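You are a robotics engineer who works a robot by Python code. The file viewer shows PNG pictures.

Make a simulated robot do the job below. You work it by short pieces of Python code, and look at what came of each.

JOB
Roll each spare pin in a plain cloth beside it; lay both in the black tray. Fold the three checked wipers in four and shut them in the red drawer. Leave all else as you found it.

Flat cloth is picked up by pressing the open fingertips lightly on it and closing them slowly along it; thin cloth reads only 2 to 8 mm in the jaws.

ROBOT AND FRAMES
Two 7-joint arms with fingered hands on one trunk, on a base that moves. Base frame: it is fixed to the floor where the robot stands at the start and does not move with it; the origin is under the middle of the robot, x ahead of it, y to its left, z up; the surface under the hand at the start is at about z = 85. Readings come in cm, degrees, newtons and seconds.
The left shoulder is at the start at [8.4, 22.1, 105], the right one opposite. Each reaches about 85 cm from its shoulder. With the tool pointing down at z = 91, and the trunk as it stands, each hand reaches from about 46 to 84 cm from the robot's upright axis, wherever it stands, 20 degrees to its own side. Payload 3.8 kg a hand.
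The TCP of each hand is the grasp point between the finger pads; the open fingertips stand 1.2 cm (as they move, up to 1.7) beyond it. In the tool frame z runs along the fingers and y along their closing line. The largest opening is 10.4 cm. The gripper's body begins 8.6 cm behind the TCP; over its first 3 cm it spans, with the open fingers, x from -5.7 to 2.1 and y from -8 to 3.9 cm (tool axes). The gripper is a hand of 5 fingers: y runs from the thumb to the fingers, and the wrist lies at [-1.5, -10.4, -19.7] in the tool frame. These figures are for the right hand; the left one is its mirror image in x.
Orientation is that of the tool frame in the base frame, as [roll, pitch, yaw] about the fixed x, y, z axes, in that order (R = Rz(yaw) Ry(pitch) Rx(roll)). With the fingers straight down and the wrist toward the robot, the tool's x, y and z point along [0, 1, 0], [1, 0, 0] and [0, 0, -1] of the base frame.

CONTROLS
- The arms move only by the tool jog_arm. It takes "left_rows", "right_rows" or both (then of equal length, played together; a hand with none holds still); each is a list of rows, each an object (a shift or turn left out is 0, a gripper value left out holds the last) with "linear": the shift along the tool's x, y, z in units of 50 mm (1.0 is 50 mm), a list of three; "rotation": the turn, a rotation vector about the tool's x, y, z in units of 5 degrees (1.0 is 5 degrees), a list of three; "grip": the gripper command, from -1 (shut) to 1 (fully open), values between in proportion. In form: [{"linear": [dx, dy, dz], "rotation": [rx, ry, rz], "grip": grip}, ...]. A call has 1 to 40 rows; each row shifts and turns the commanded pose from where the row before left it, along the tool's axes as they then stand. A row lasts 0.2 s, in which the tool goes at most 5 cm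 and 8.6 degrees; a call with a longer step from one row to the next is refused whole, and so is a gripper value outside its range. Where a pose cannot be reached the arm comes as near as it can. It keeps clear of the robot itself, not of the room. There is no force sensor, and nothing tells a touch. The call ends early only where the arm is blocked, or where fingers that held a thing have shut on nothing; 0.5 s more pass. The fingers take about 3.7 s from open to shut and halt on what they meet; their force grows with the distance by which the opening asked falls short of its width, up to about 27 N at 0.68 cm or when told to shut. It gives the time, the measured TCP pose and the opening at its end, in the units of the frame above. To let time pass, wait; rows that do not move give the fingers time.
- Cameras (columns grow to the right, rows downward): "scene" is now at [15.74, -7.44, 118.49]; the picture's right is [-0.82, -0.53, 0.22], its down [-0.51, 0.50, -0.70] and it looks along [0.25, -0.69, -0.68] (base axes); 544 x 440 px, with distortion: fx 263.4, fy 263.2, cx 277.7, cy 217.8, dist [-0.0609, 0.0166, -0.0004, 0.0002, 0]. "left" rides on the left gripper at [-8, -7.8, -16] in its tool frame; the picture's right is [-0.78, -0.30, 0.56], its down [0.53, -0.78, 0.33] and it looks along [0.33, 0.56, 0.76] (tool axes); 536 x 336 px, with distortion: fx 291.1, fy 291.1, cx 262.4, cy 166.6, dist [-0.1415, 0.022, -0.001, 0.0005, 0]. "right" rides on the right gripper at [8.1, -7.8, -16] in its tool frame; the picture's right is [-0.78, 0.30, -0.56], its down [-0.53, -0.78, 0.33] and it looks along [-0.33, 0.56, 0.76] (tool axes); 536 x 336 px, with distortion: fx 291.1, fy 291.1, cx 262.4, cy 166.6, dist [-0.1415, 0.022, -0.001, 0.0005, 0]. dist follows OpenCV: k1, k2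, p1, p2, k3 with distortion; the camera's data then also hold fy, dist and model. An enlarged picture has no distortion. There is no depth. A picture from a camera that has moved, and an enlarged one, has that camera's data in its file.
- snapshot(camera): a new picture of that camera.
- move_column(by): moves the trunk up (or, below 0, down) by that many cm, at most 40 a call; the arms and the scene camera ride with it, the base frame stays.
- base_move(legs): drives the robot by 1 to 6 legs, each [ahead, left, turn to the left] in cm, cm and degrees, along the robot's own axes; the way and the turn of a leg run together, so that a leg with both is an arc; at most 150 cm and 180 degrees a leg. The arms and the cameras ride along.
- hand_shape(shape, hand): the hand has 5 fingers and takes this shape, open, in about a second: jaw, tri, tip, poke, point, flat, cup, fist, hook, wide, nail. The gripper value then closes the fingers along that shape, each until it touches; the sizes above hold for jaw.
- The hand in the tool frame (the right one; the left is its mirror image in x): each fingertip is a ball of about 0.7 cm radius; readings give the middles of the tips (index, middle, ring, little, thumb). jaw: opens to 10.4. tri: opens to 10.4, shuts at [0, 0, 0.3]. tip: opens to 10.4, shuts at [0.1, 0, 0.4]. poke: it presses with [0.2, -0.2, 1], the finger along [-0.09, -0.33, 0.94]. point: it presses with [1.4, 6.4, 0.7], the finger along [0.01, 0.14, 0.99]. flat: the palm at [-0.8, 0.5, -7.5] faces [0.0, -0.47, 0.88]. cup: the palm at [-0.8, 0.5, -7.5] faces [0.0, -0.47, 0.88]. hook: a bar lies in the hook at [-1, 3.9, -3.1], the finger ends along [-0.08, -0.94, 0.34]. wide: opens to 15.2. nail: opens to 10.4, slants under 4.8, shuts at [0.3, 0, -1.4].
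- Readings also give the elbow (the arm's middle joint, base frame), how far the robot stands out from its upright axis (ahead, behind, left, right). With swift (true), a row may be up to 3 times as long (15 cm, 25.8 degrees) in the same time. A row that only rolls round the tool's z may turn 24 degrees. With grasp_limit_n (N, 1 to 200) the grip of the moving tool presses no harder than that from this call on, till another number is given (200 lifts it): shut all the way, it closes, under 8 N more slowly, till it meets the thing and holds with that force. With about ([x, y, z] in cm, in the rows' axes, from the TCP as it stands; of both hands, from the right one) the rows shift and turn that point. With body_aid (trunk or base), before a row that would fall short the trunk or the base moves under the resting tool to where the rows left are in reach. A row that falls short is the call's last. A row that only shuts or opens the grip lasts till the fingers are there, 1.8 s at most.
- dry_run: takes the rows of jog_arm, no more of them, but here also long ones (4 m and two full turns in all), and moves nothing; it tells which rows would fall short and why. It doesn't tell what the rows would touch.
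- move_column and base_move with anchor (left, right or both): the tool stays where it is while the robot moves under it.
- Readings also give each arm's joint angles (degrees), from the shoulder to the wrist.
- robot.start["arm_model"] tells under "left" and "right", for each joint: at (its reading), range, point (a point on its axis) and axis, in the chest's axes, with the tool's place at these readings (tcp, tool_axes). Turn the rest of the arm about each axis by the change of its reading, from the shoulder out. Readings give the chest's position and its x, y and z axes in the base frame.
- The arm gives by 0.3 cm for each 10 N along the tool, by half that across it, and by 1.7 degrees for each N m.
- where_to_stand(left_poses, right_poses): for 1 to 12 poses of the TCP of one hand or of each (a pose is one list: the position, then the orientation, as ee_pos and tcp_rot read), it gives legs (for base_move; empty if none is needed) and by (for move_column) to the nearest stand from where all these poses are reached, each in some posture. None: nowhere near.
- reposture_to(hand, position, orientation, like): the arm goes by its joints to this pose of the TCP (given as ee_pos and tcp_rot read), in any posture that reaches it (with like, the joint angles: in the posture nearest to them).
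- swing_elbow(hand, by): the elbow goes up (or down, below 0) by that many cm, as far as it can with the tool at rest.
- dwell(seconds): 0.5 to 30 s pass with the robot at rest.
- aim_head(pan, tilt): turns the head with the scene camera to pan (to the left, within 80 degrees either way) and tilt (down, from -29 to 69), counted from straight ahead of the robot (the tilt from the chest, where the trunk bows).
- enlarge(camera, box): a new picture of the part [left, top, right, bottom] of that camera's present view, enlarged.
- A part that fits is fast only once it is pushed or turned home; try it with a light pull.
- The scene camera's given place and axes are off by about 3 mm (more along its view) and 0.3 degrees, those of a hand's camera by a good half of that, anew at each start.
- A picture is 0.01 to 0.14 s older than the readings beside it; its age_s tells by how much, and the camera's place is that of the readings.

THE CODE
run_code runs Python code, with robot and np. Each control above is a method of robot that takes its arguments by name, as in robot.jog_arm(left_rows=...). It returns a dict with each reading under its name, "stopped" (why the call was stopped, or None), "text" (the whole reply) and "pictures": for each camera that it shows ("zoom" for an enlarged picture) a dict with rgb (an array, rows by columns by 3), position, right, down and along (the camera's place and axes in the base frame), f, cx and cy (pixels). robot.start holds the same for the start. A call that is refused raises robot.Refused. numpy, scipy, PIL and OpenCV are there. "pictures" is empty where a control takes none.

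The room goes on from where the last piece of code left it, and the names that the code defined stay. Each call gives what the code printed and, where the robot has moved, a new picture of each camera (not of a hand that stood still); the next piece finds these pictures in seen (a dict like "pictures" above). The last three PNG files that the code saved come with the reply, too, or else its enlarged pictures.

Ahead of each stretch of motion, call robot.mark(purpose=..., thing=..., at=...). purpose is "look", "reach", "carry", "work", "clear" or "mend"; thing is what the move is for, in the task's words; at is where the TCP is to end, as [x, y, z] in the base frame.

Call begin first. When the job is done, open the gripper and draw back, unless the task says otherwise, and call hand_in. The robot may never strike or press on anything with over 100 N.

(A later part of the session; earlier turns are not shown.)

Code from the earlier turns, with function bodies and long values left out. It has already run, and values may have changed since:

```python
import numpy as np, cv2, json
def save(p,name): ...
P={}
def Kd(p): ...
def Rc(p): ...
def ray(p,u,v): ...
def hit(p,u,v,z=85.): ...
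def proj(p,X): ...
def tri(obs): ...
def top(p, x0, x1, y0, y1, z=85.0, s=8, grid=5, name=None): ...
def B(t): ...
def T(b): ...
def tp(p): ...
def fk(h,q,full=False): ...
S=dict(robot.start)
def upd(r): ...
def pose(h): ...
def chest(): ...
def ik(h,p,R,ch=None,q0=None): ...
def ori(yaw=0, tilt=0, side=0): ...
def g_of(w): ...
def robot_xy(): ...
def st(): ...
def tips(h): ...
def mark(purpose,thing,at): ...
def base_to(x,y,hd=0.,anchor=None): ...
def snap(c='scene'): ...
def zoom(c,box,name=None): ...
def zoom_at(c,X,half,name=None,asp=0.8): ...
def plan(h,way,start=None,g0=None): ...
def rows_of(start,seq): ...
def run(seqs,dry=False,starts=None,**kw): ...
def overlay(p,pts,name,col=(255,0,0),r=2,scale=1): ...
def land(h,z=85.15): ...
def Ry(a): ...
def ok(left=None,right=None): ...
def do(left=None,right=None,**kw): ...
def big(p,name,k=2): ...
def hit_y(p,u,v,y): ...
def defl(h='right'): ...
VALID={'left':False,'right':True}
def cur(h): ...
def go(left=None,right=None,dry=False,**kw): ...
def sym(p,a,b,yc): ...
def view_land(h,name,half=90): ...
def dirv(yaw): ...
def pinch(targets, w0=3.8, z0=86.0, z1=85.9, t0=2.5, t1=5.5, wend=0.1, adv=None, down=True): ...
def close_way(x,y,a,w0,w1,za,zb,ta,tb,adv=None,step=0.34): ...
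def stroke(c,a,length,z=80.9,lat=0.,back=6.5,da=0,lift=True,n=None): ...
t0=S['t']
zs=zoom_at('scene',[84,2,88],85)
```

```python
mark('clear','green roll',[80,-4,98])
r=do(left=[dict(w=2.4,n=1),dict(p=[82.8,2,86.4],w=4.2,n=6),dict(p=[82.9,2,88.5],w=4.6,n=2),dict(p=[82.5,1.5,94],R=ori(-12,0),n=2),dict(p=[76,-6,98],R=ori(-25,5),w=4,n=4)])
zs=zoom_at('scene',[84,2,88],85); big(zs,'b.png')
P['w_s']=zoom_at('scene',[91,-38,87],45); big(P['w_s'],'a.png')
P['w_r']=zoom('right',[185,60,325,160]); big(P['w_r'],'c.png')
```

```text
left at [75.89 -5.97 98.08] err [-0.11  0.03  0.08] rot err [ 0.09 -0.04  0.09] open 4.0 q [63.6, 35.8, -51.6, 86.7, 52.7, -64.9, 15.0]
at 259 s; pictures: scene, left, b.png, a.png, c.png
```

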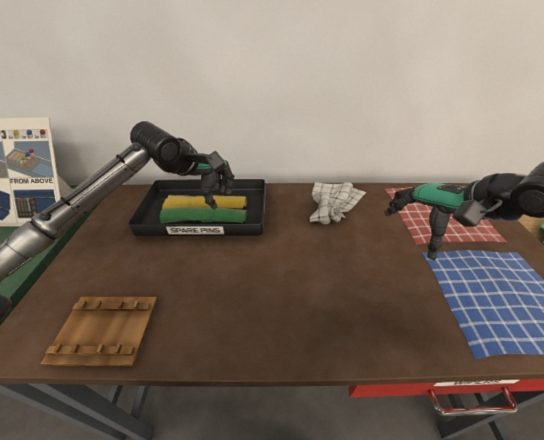

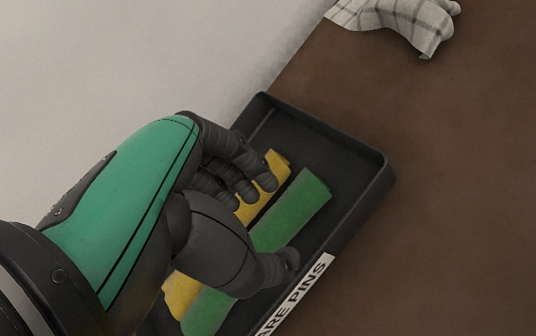

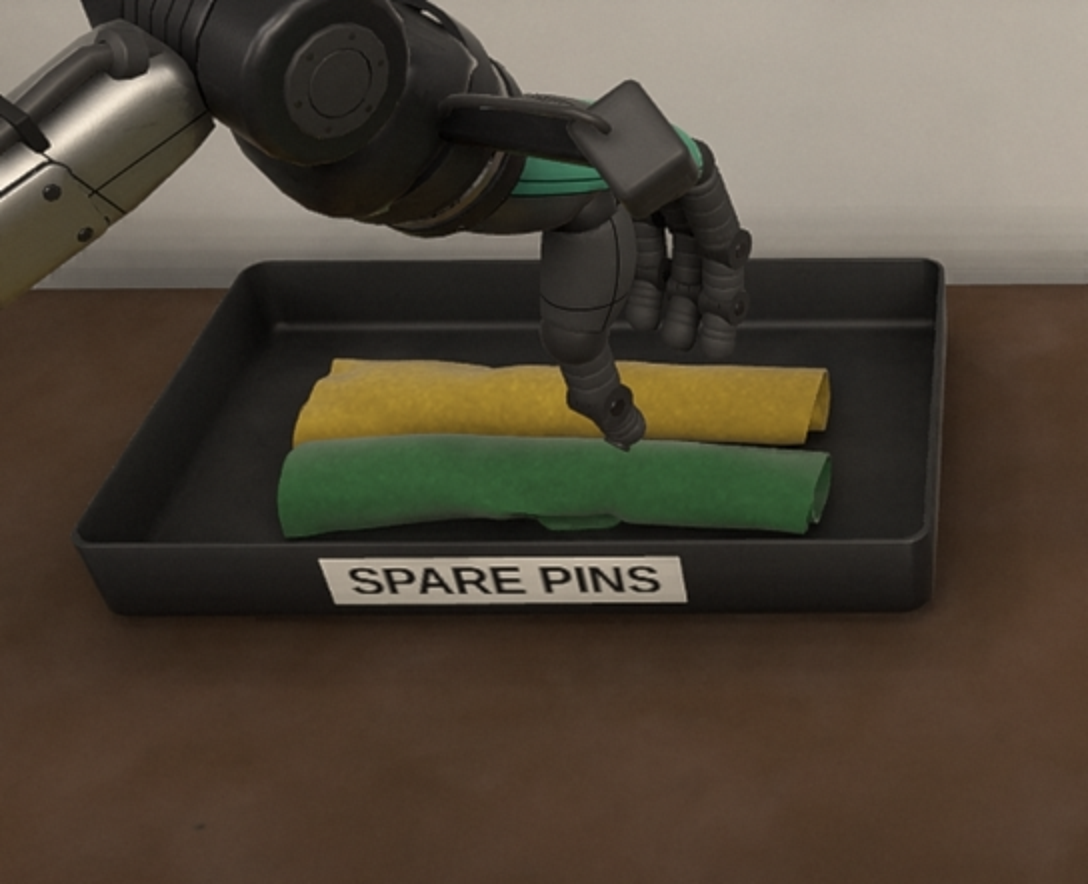

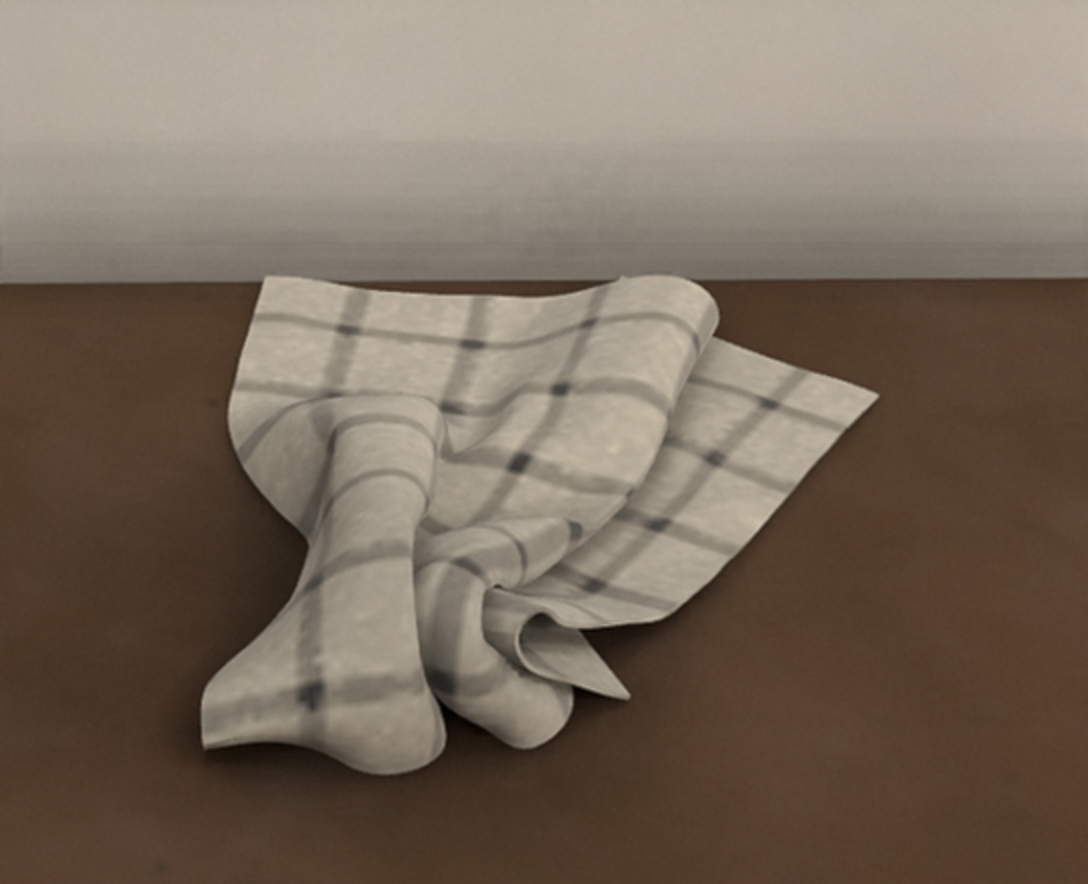

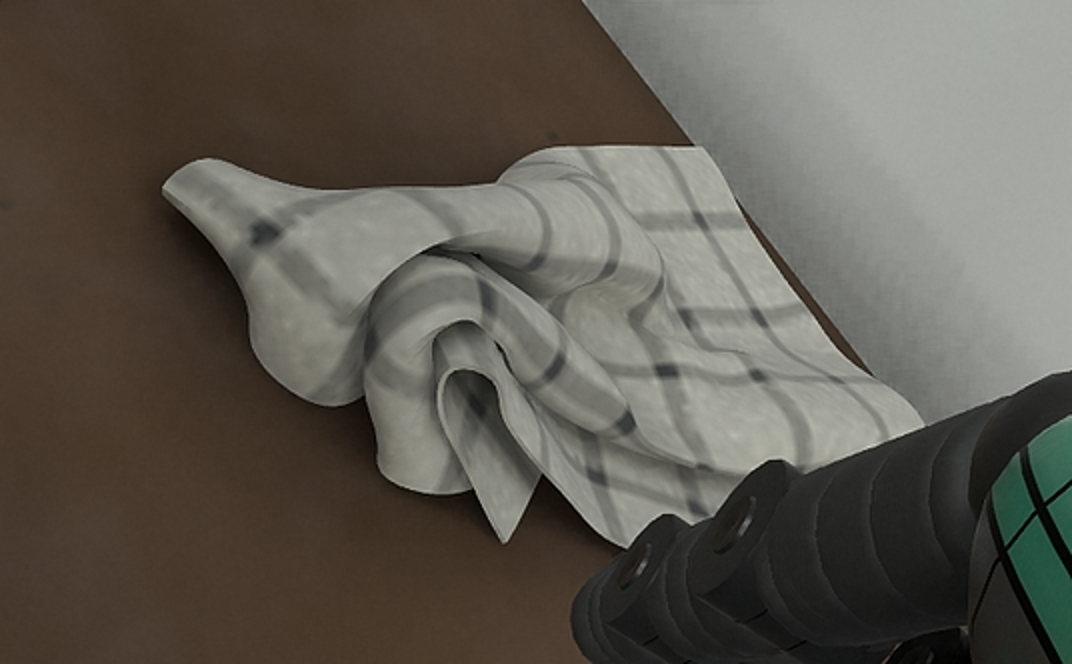

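```python
a,b=P['w_s'],P['w_r']
for nm,(u,v),(u2,v2) in [('NL tip',(205,748),(163,190)),('NL dot',(312,694),(264,233)),('NR tip',(628,698),(505,542)),('NR arch',(535,612),(468,370)),('kink',(660,620),(625,548)),('FL',(267,277),(703,147)),('dot2',(575,530),(626,425)),('lobe1',(395,772),(330,405)),('lobe2',(530,748),(415,492))]:
    print(nm,tri([(a,u/2,v/2),(b,u2/2,v2/2)]))
print('FR',hit(a,879/2,396/2,85.1))
big(zoom('left',[320,0,480,80]),'a.png')
```

```text
NL tip (array([ 82.41, -28.6 ,  84.43]), [array([-0.1, -2.3]), array([-1.6,  1.5])])
NL dot (array([ 82.58, -31.08,  85.94]), [array([-0.1, -1.6]), array([-1.1,  1. ])])
NR tip (array([ 85.76, -39.82,  83.01]), [array([-0.1, -1.2]), array([-0.8,  0.8])])
NR arch (array([ 83.75, -36.45,  87.35]), [array([-0. ,  0.8]), array([ 0.8, -0.6])])
kink (array([ 90.34, -41.79,  82.04]), [array([ 0.1, -4.5]), array([-3.3,  2.6])])
FL (array([105.23, -32.95,  83.2 ]), [array([ 0.7, -3.3]), array([-2.6,  1.5])])
dot2 (array([ 90.9 , -39.24,  84.46]), [array([ 0.1, -1.6]), array([-1.1,  0.8])])
lobe1 (array([ 85.72, -34.13,  80.9 ]), [array([-0.4, -6.3]), array([-4.5,  4.1])])
lobe2 (array([ 85.23, -37.38,  81.96]), [array([-0.3, -3.7]), array([-2.6,  2.4])])
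FR [ 95.89 -48.45  85.1 ]
at 259 s; pictures: a.png
```

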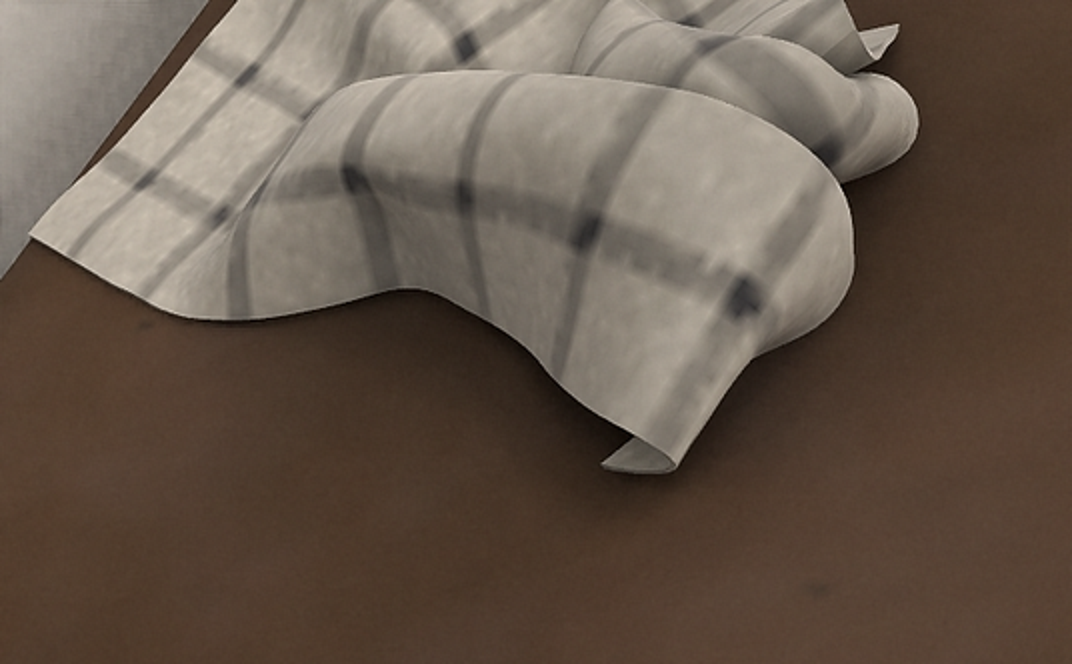

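```python
mark('reach','white wiper',[83.5,-34,86.5])
Rr=[dict(p=[79,-36,94],R=ori(8,4),w=4.5,n=9),dict(p=[83,-34,90],R=ori(5,0),w=3,n=3),dict(p=[83,-34,87.2],n=2),dict(p=[83,-34,86.3],n=2)]
L=[dict(p=[64,2,99],R=ori(-70,5),w=3.4,n=9)]
r=do(L,Rr); print(tips('right'))
big(zoom_at('scene',[88,-36,87],55),'a.png'); big(zoom('right',[150,60,400,300]),'b.png')
```

```text
left at [63.9   2.02 99.04] err [-0.1   0.02  0.04] rot err [ 0.13 -0.06 -0.01] open 3.38 q [53.7, 56.0, -41.0, 95.9, 97.1, -72.8, -42.6]
right at [ 83.   -33.99  86.61] err [-0.    0.01  0.31] rot err [-0.16 -0.42 -0.11] open 3.02 q [63.8, 17.3, -52.0, 51.7, 36.6, -55.9, 22.8]
[[ 85.18 -33.2   86.18]
 [ 85.28 -34.87  86.23]
 [ 85.54 -36.47  86.72]
 [ 85.84 -38.1   87.89]
 [ 80.67 -34.18  86.25]]
at 263 s; pictures: scene, right, left, a.png, b.png
```

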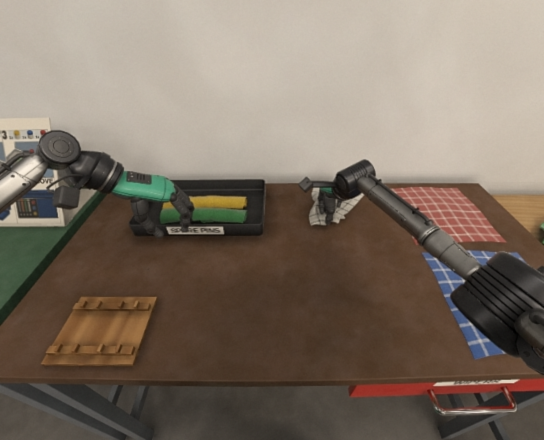

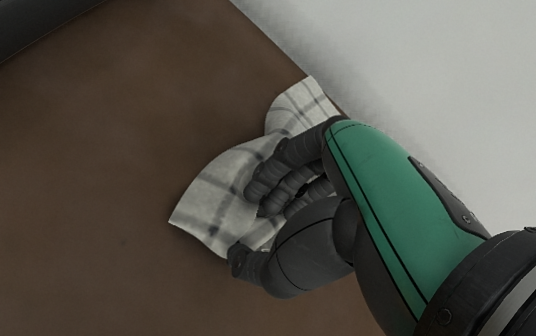

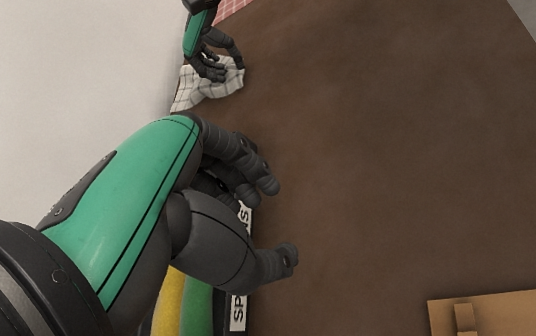

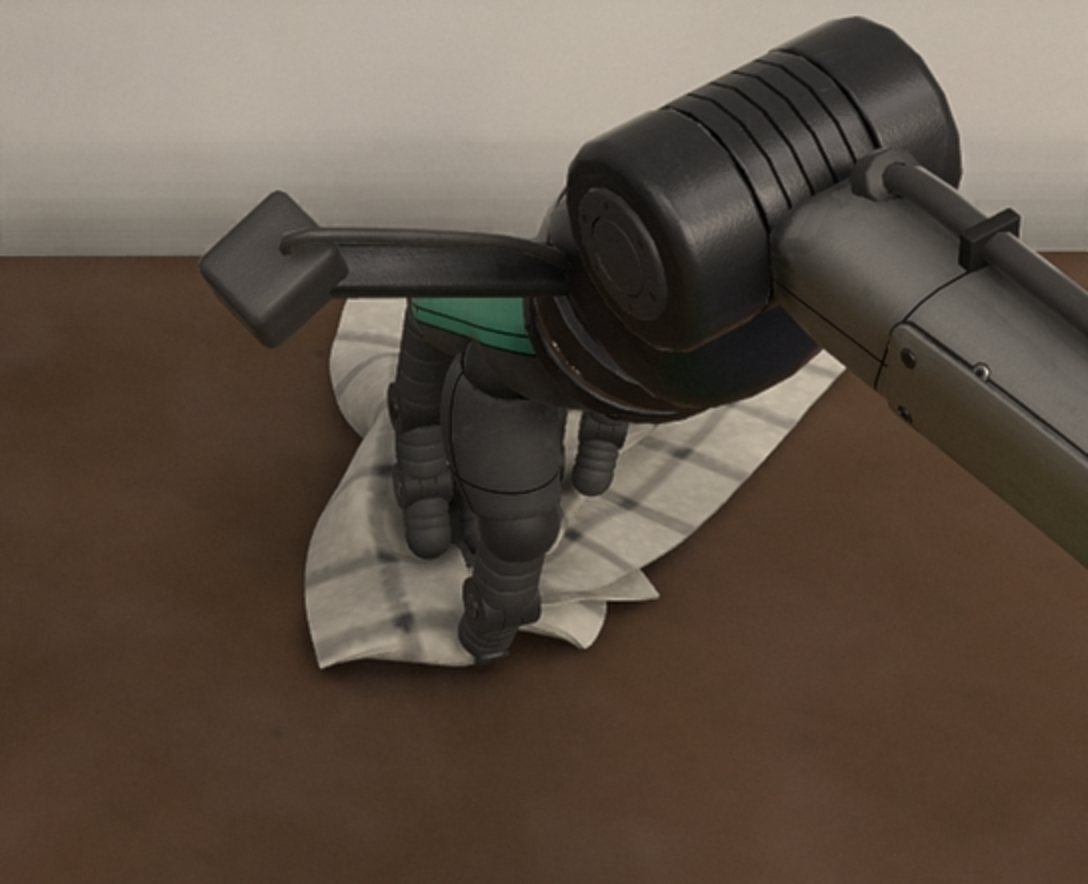

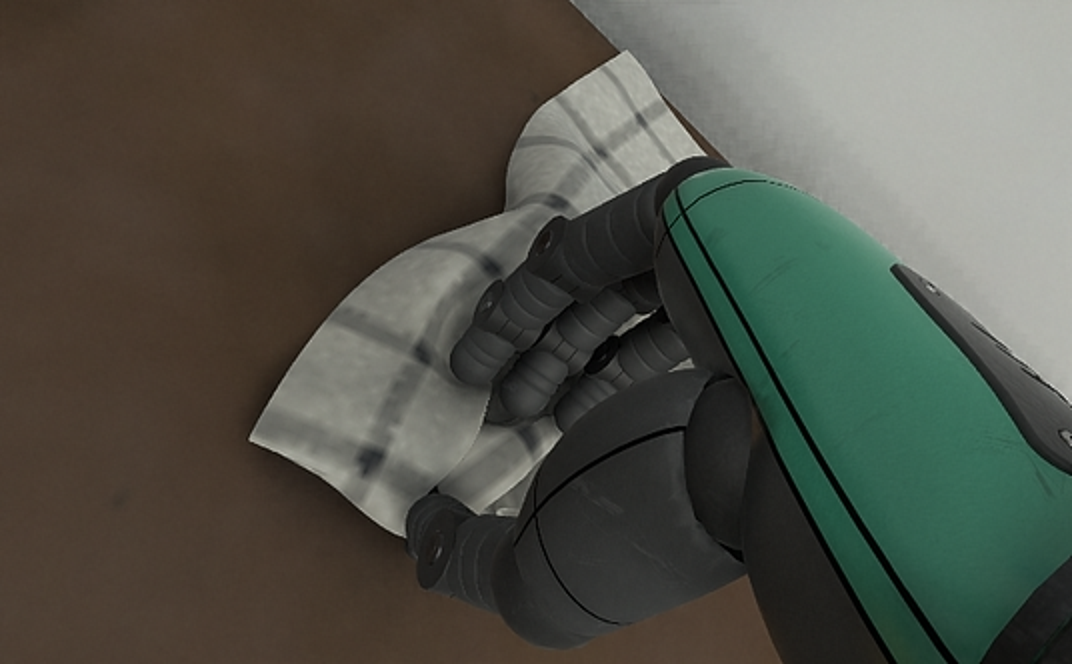

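```python
mark('carry','white wiper',[48.5,-19,86.4])
r=do(right=[dict(p=[80,-33.5,86.38],n=3),dict(p=[65,-27,86.38],R=ori(14,0),v=2.2),dict(p=[50,-20.5,86.38],R=ori(20,0),v=2.2),dict(p=[48.5,-20,86.38],n=2)])
big(zoom_at('scene',[58,-20,87],90),'a.png'); big(zoom('left',[100,0,400,200]),'b.png')
```

```text
right at [ 48.41 -20.07  86.49] err [-0.09 -0.07  0.11] rot err [0.09 0.03 0.09] open 2.45 q [35.5, 36.5, -65.6, 131.0, 14.0, -83.8, 54.7]
at 268 s; pictures: scene, right, a.png, b.png
```

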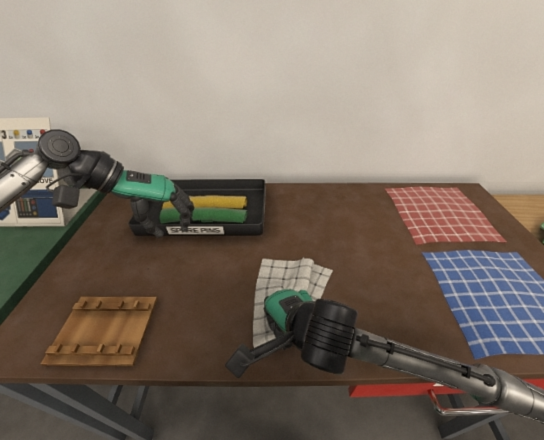

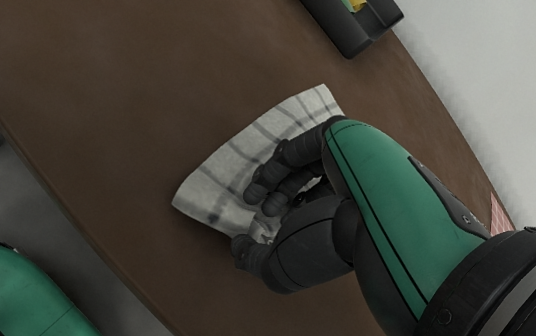

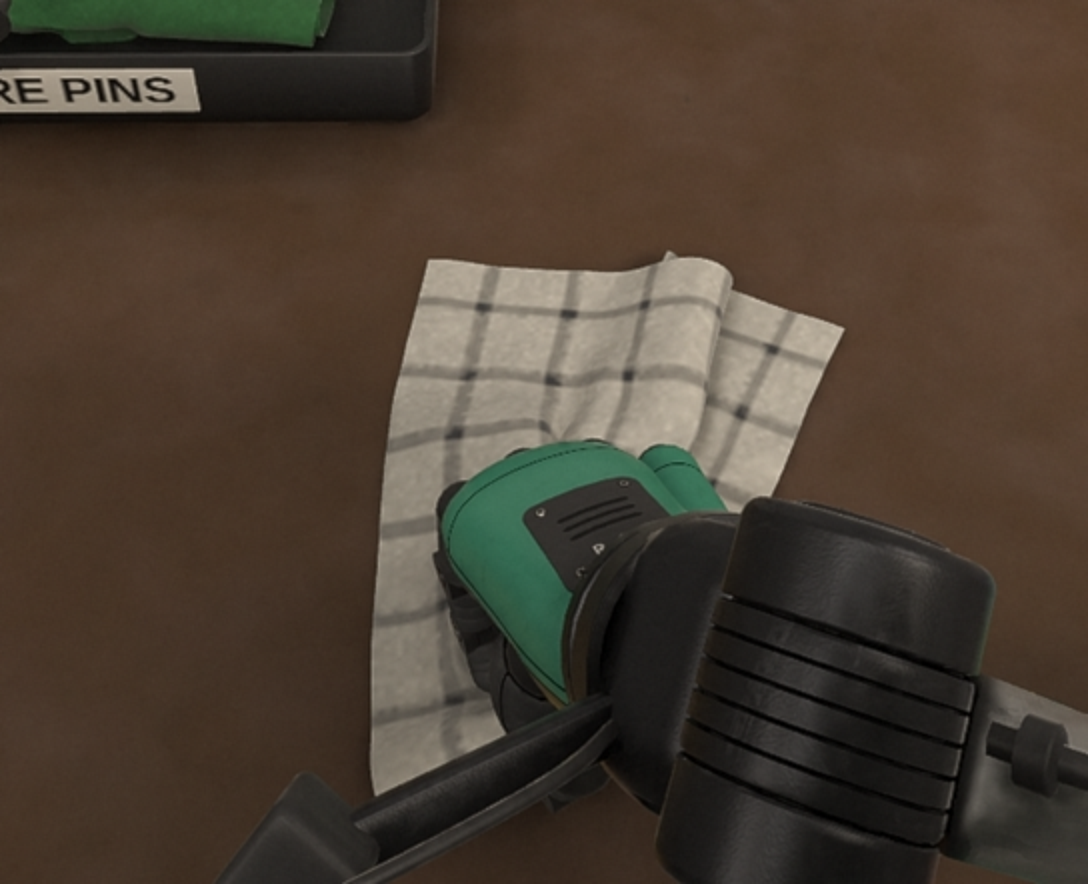

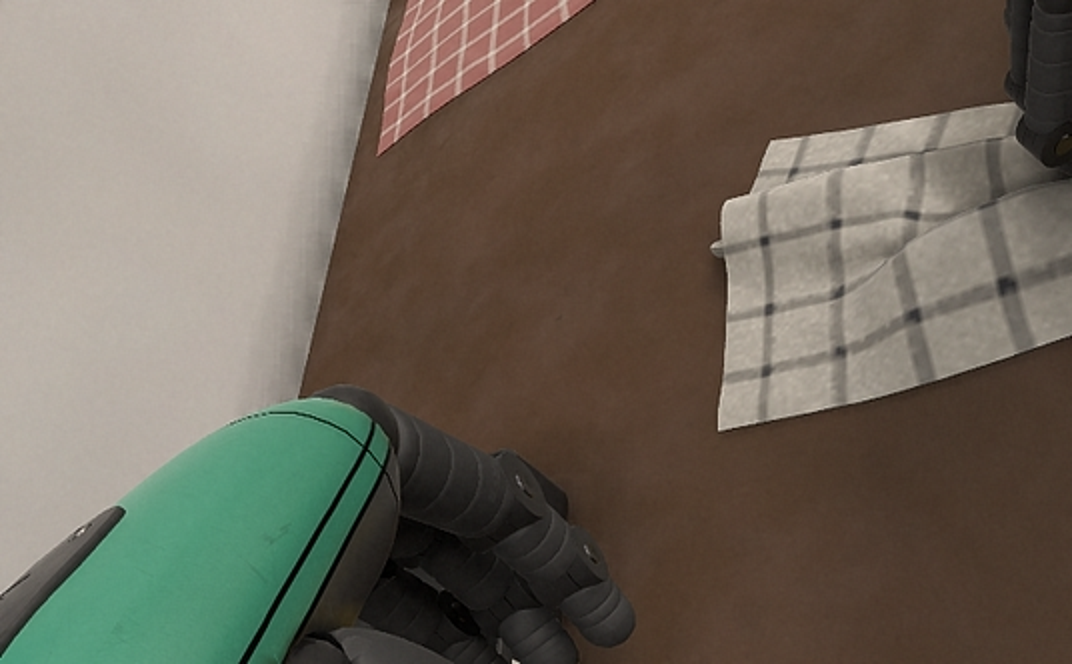

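```python
l=snap('left'); zs=zoom_at('scene',[58,-20,87],90)
FLc=hit(zs,429/2,260/2,85.1); FRc=hit(zs,845/2,329/2,85.1); print(FLc,FRc)
mark('reach','white wiper',[66,-18,86.2])
tl=FLc[:2]+[-1.6,-0.7-0.9]; tr=FRc[:2]+[-1.1,-0.7+1.3]
pl=tl+2.4*dirv(-88); pr=tr+2.4*dirv(72)
Rr=[dict(p=[48.8,-20.5,91],w=3.4,n=3),dict(p=[56,-27,93],R=ori(50,3),n=4),dict(p=[*pr,88.5],R=ori(72,5.5),n=4)]
L=[dict(p=[65.5,-6,95],R=ori(-80,5),n=5),dict(p=[pl[0],pl[1]+3,91],R=ori(-88,5.5),n=4),dict(p=[*pl,88.5],n=2)]
print(pl,pr)
ok(L,Rr)
```

```text
[ 67.85 -15.38  85.1 ] [ 64.13 -32.11  85.1 ]
[ 66.33 -19.38] [ 63.78 -29.22]
at 268 s; pictures: scene, 457_zoom.png
```

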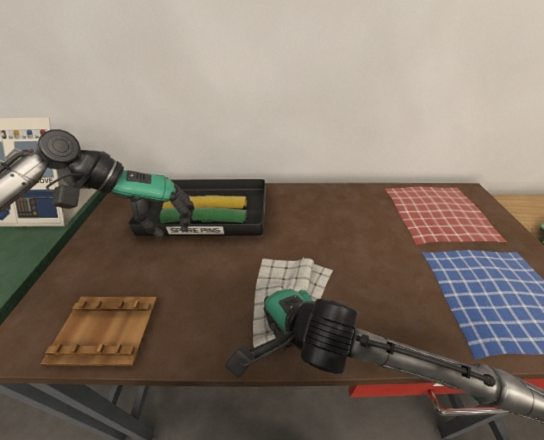

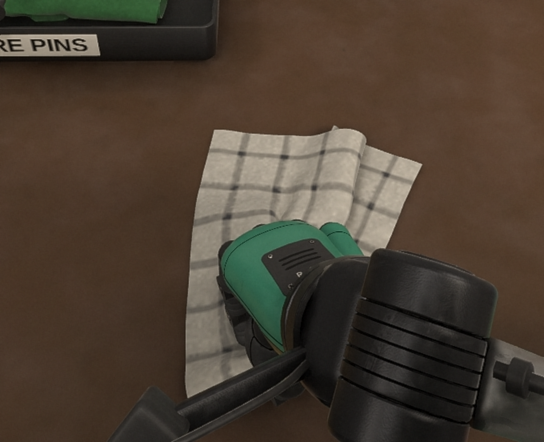

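```python
pl=FLc[:2]+[-2.6,-0.7-1.3+2.4]
Rr=[dict(p=[48.8,-20.5,91],w=3.4,n=3),dict(p=[56,-28,93],R=ori(50,3),n=4),dict(p=[*pr,88.5],R=ori(72,5.5),n=4)]
L=[dict(p=[65,-5,95],R=ori(-80,2),n=5),dict(p=[pl[0],pl[1]+2,91],R=ori(-88,0),n=4),dict(p=[*pl,88.5],n=2)]
r=do(L,Rr)
view_land('left','a.png'); view_land('right','b.png'); big(zoom_at('scene',[58,-22,87],90),'c.png')
```

```text
left at [ 65.18 -14.99  88.58] err [-0.06 -0.01  0.08] rot err [ 0.19  0.21 -0.11] open 3.38 q [59.5, 27.3, -56.7, 77.9, 84.6, -72.4, -51.2]
right at [ 63.76 -29.26  88.56] err [-0.01 -0.04  0.06] rot err [ 0.25 -0.19 -0.11] open 3.56 q [50.3, 43.4, -52.0, 92.9, 85.9, -60.4, -40.8]
at 271 s; pictures: scene, right, left, a.png, b.png, c.png
```

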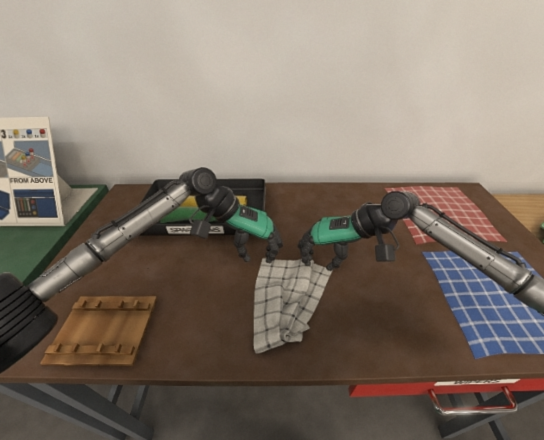

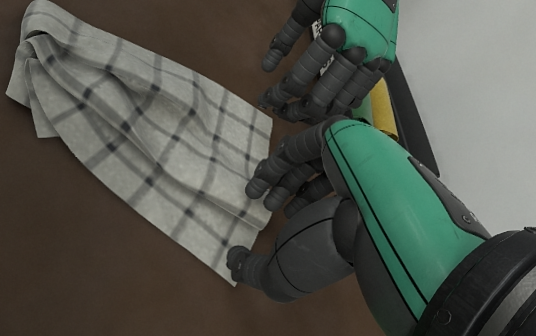

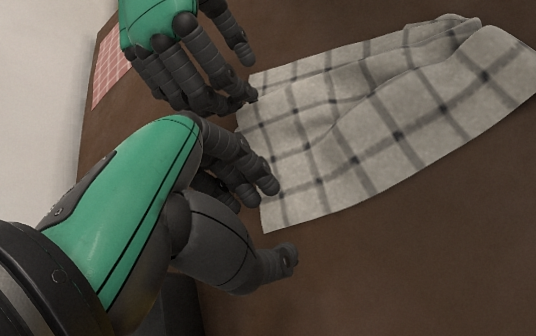

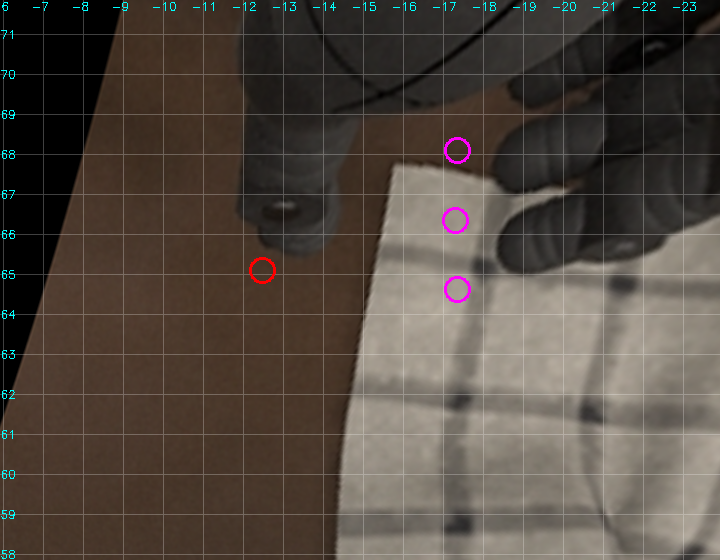

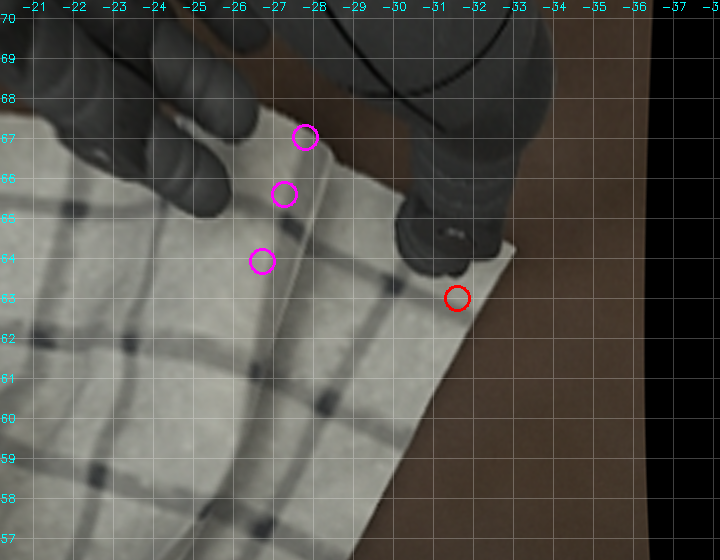

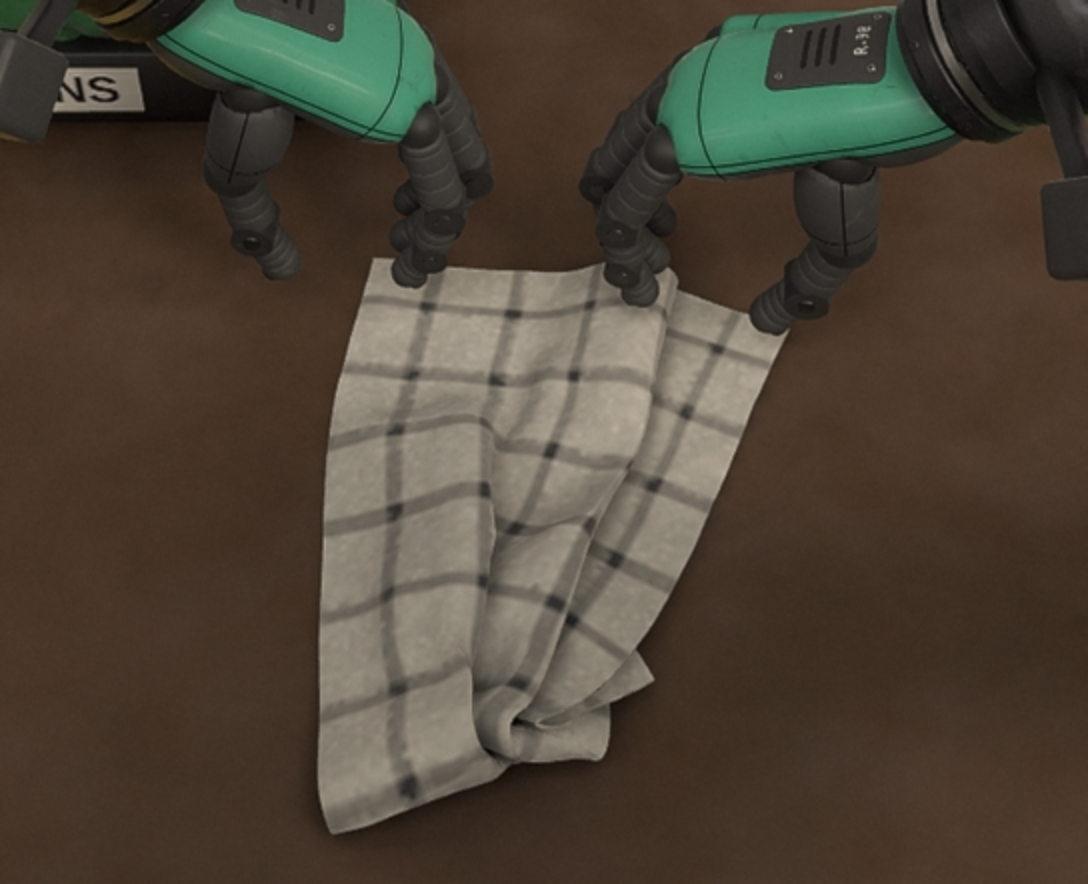

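```python
def thumb_pose(h,xy,R,zc,w):
    # TCP position that puts the thumb tip's middle at xy, height zc
    t=np.array([0,-(w/2+0.75),0.28]); return np.r_[xy,zc]-R@t
mark('work','white wiper',[65.5,-37,86.5])
Ra,Rb=ori(72,14),ori(86,10)
r=do([dict(p=[65.3,-15.0,86.8],R=ori(-88,0),n=2),dict(p=[65.3,-15.0,86.05],n=2)],[dict(p=thumb_pose('right',[63.1,-31.3],Ra,86.5,3.4),R=Ra,n=2),dict(p=thumb_pose('right',[63.1,-31.3],Ra,85.68,3.4),n=2)])
print(tips('left')[:,2],tips('right')[:,2])
r=do(right=[dict(p=thumb_pose('right',[65.2,-38.6],Rb,85.68,3.4),R=Rb,n=8)])
big(zoom_at('scene',[58,-27,87],90),'c.png'); view_land('right','b.png')
```

```text
left at [ 65.23 -15.07  86.13] err [-0.07 -0.07  0.08] rot err [ 0.1   0.1  -0.11] open 3.38 q [57.7, 26.3, -57.1, 75.5, 83.9, -70.5, -53.6]
right at [ 63.82 -29.21  86.94] err [ 0.01 -0.11  0.4 ] rot err [-0.06 -0.19 -0.11] open 3.53 q [43.6, 44.1, -48.0, 91.4, 93.0, -54.1, -50.9]
[85.76 85.77 86.08 87.29 85.82] [87.12 87.1  87.54 88.75 86.02]
right at [ 65.33 -36.13  86.94] err [-0.04  0.11  0.56] rot err [-0.11 -0.09 -0.01] open 3.56 q [51.2, 42.1, -47.9, 74.4, 102.2, -72.6, -72.9]
at 275 s; pictures: scene, right, left, c.png, b.png
```

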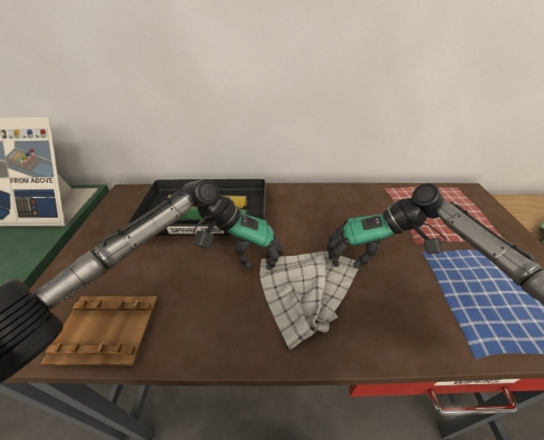

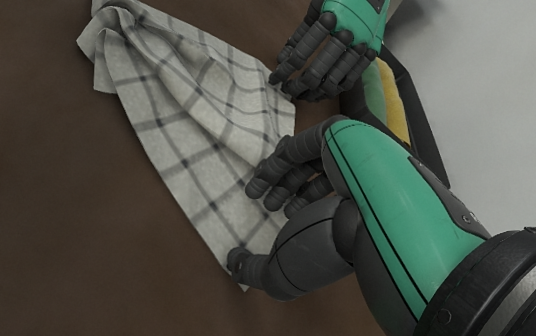

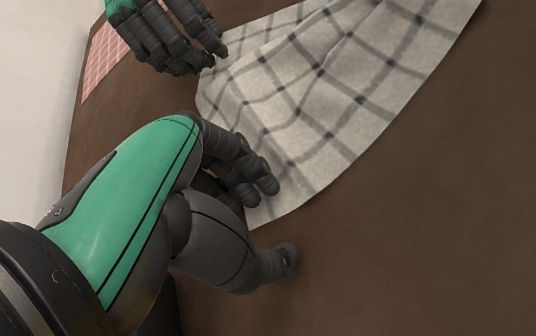

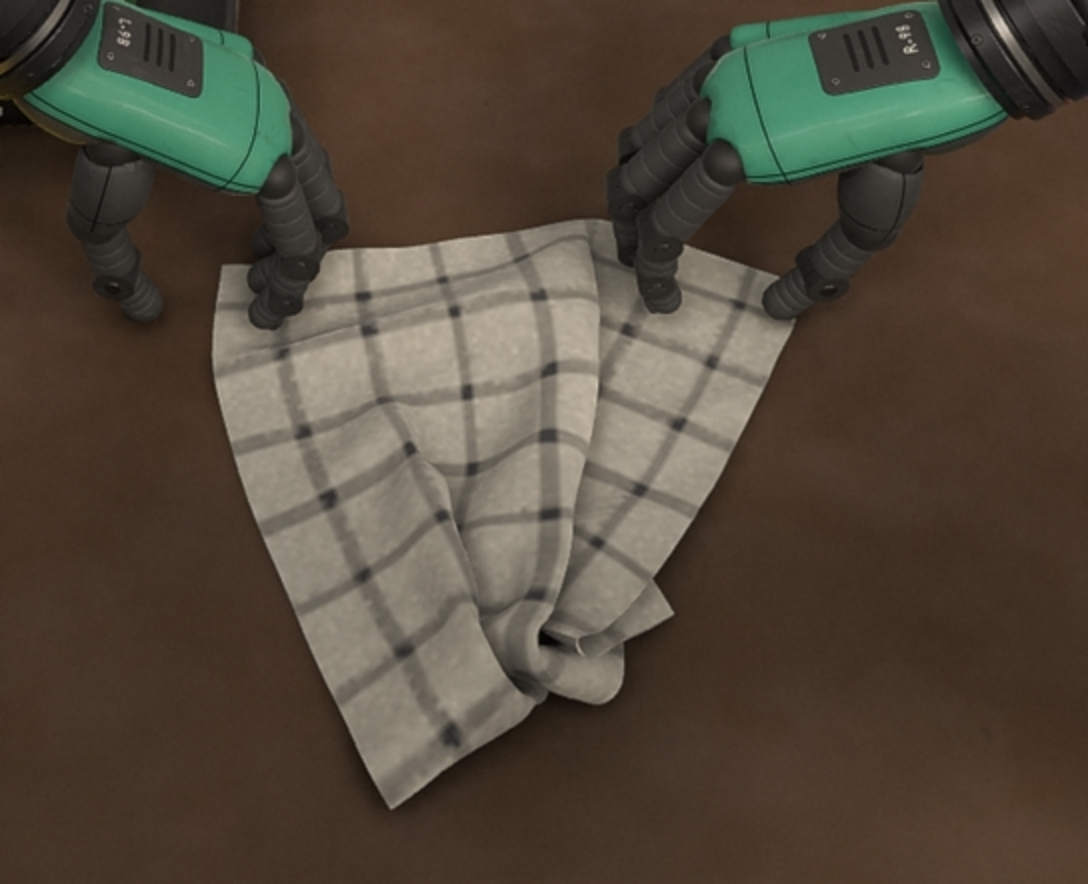

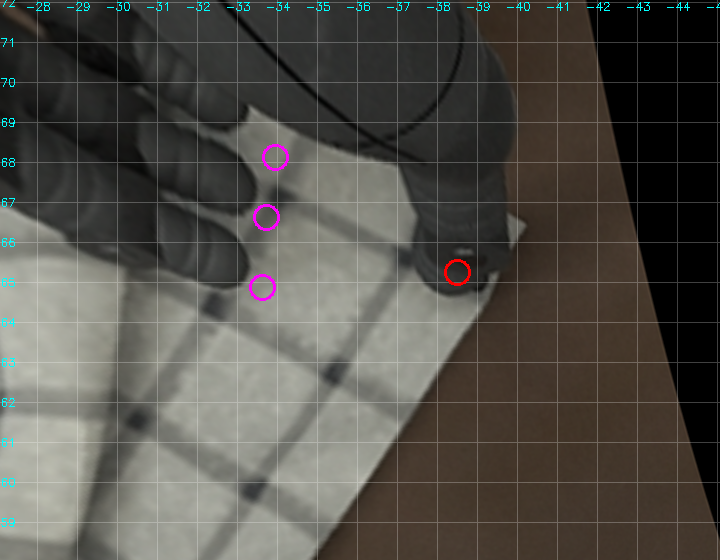

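```python
zr0=tips('right')[4,2]; print(zr0)
Rl=ori(-86,5.5); Rr_=ori(74,5.5)
mark('reach','white wiper',[66.3,-19,86.2])
L=[dict(p=[65.4,-15.3,87.4],n=2),dict(p=thumb_pose('left',[66.2,-16.7],Rl,87.0,3.4),R=Rl,n=2),dict(p=thumb_pose('left',[66.2,-16.7],Rl,85.66,3.4),n=3)]
Rr=[dict(p=thumb_pose('right',[65.25,-38.5],Rr_,zr0-0.25,3.4),R=Rr_,n=7)]
r=do(L,Rr)
print(tips('left')[:,2],tips('right')[:,2])
view_land('left','a.png'); view_land('right','b.png')
```

```text
86.2495137357123
left at [ 66.29 -19.13  86.32] err [-0.08 -0.02  0.15] rot err [ 0.11 -0.09  0.19] open 3.38 q [56.7, 21.6, -55.5, 71.9, 84.0, -66.1, -53.6]
right at [ 65.92 -36.23  86.79] err [ 0.   -0.05  0.28] rot err [ 0.07 -0.12  0.09] open 3.56 q [50.0, 45.3, -49.2, 82.0, 94.4, -64.4, -56.9]
[86.17 86.09 86.52 87.75 85.78] [86.61 86.59 87.04 88.25 86.24]
at 277 s; pictures: scene, right, left, a.png, b.png
```

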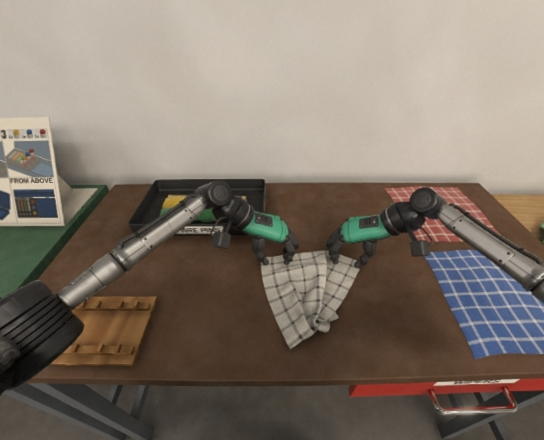

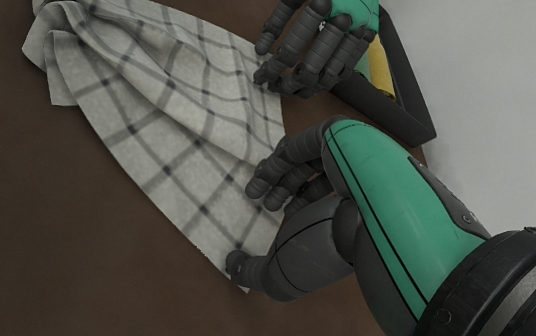

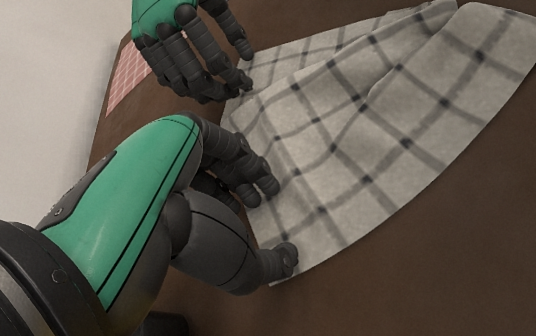

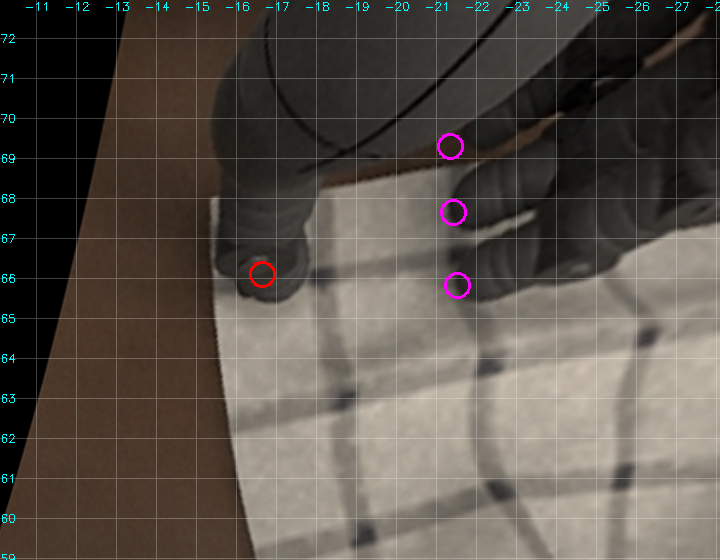

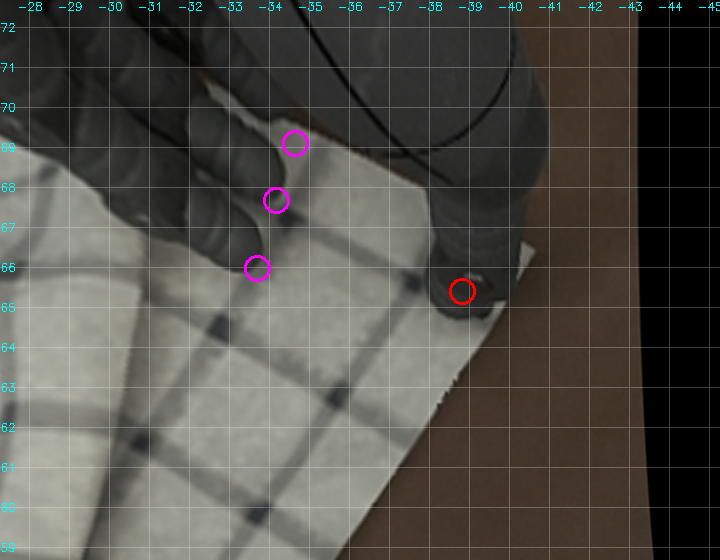

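```python
def sweep(yaws,adv=1.5,dz=-0.2,t1=7,n=9,lim=10):
    way={}
    for h,a in yaws.items():
        p=cur(h)[0]; d=dirv(a)*adv
        way[h]=[dict(p=[p[0]+d[0],p[1]+d[1],p[2]+dz],R=ori(a,t1),w=0,n=n),dict(n=2)]
    r=do(way.get('left'),way.get('right'),grasp_limit_n=lim)
    for h in yaws: print(h,S[h+'_fingertips'])
mark('work','white wiper',[66.4,-20.6,86])
sweep({'left':-86,'right':74})
big(zoom('left',[190,150,350,300]),'a.png'); big(zoom('right',[170,150,330,300]),'b.png')
```

```text
left at [ 66.42 -20.6   86.3 ] err [-0.06  0.01  0.33] rot err [0.3  0.02 0.19] open 0.0 q [56.7, 19.5, -55.3, 70.1, 84.2, -65.2, -54.1]
right at [ 66.28 -34.77  86.4 ] err [-0.05 -0.03  0.09] rot err [ 0.14 -0.25  0.09] open 0.65 q [49.5, 43.5, -49.1, 81.1, 94.3, -63.1, -57.3]
left [[-0.66, 0.18, 0.36], [1.05, 0.11, 0.35], [2.79, -0.2, 0.14], [4.32, 0.23, -1.18], [0.0, -0.77, 0.49]]
right [[0.58, 0.94, 0.31], [-1.13, 0.73, 0.31], [-2.7, 0.49, 0.0], [-4.29, 0.71, -1.15], [0.04, -0.47, -0.01]]
at 280 s; pictures: scene, right, left, a.png, b.png
```

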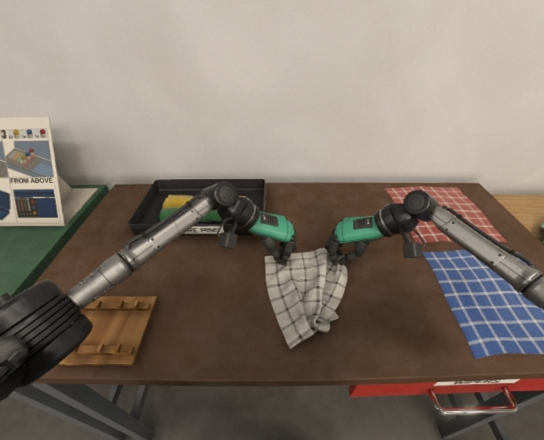

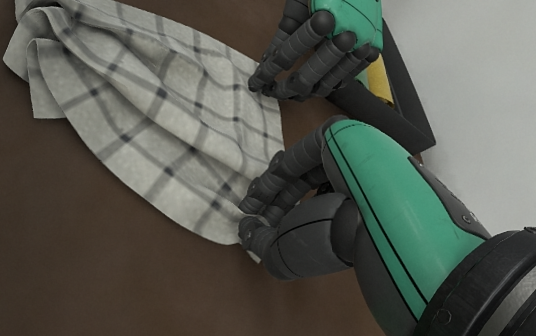

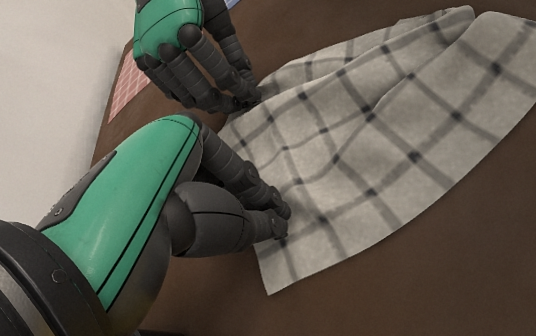

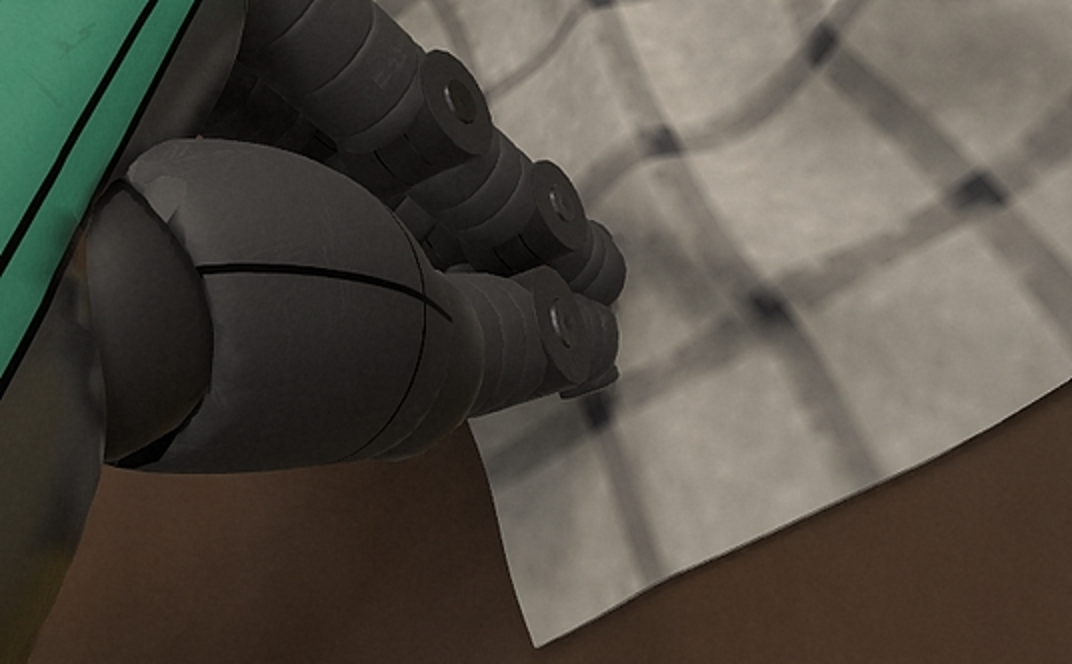

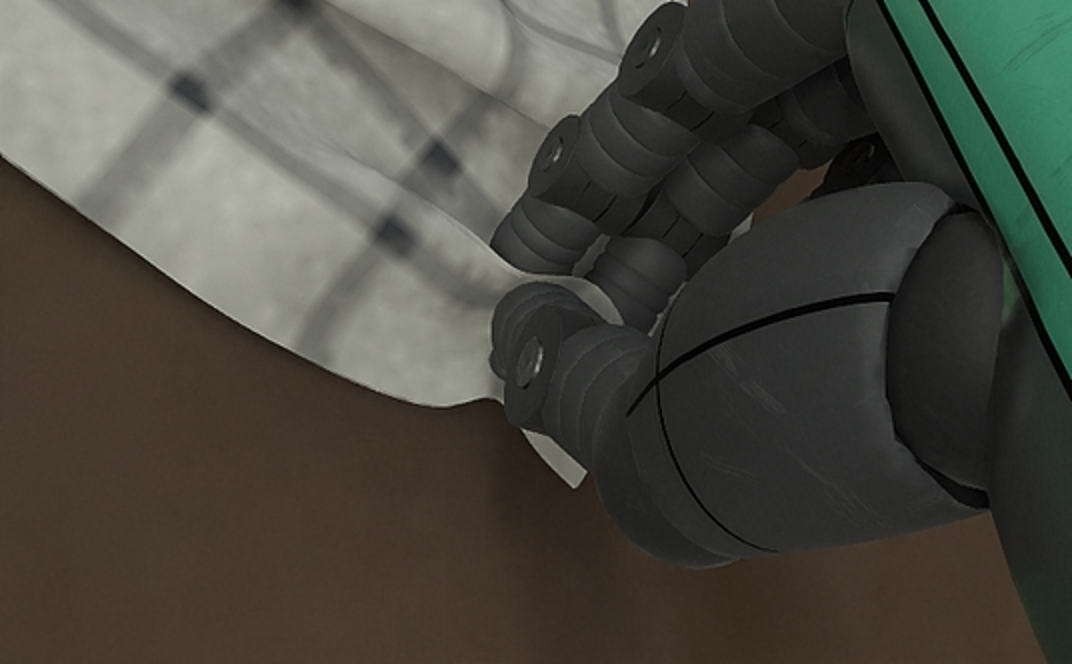

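```python
l=snap('left'); c=hit(l,270,296,85.1); print(c)
mark('mend','white wiper',[66.4,-19.6,86])
th=c[:2]+[-1.5,-1.0]
r=do(left=[dict(p=[66.4,-20.4,87.4],w=0.8,n=2),dict(p=thumb_pose('left',th,Rl,87.0,3.4),R=Rl,w=3.4,n=5),dict(p=thumb_pose('left',th,Rl,85.45,3.4),n=3)])
print(tips('left')[:,2]); view_land('left','b.png')
sweep({'left':-86},dz=-0.15)
big(zoom('left',[190,150,350,300]),'a.png')
```

```text
[ 68.13 -16.12  85.1 ]
left at [ 66.8  -19.57  86.33] err [ 0.   -0.04  0.37] rot err [ 0.31 -0.18  0.09] open 3.35 q [58.1, 20.5, -56.8, 69.7, 84.8, -65.5, -54.1]
[86.13 86.16 86.45 87.72 85.79]
left at [ 66.81 -21.01  85.98] err [-0.09  0.02  0.17] rot err [ 0.01 -0.1   0.09] open 0.79 q [57.4, 18.8, -56.4, 68.3, 85.2, -64.2, -55.1]
left [[-0.57, 0.9, 0.39], [1.1, 1.03, 0.33], [2.76, 0.61, 0.1], [4.29, 0.8, -1.2], [-0.05, -0.41, 0.1]]
at 285 s; pictures: scene, left, b.png, a.png
```

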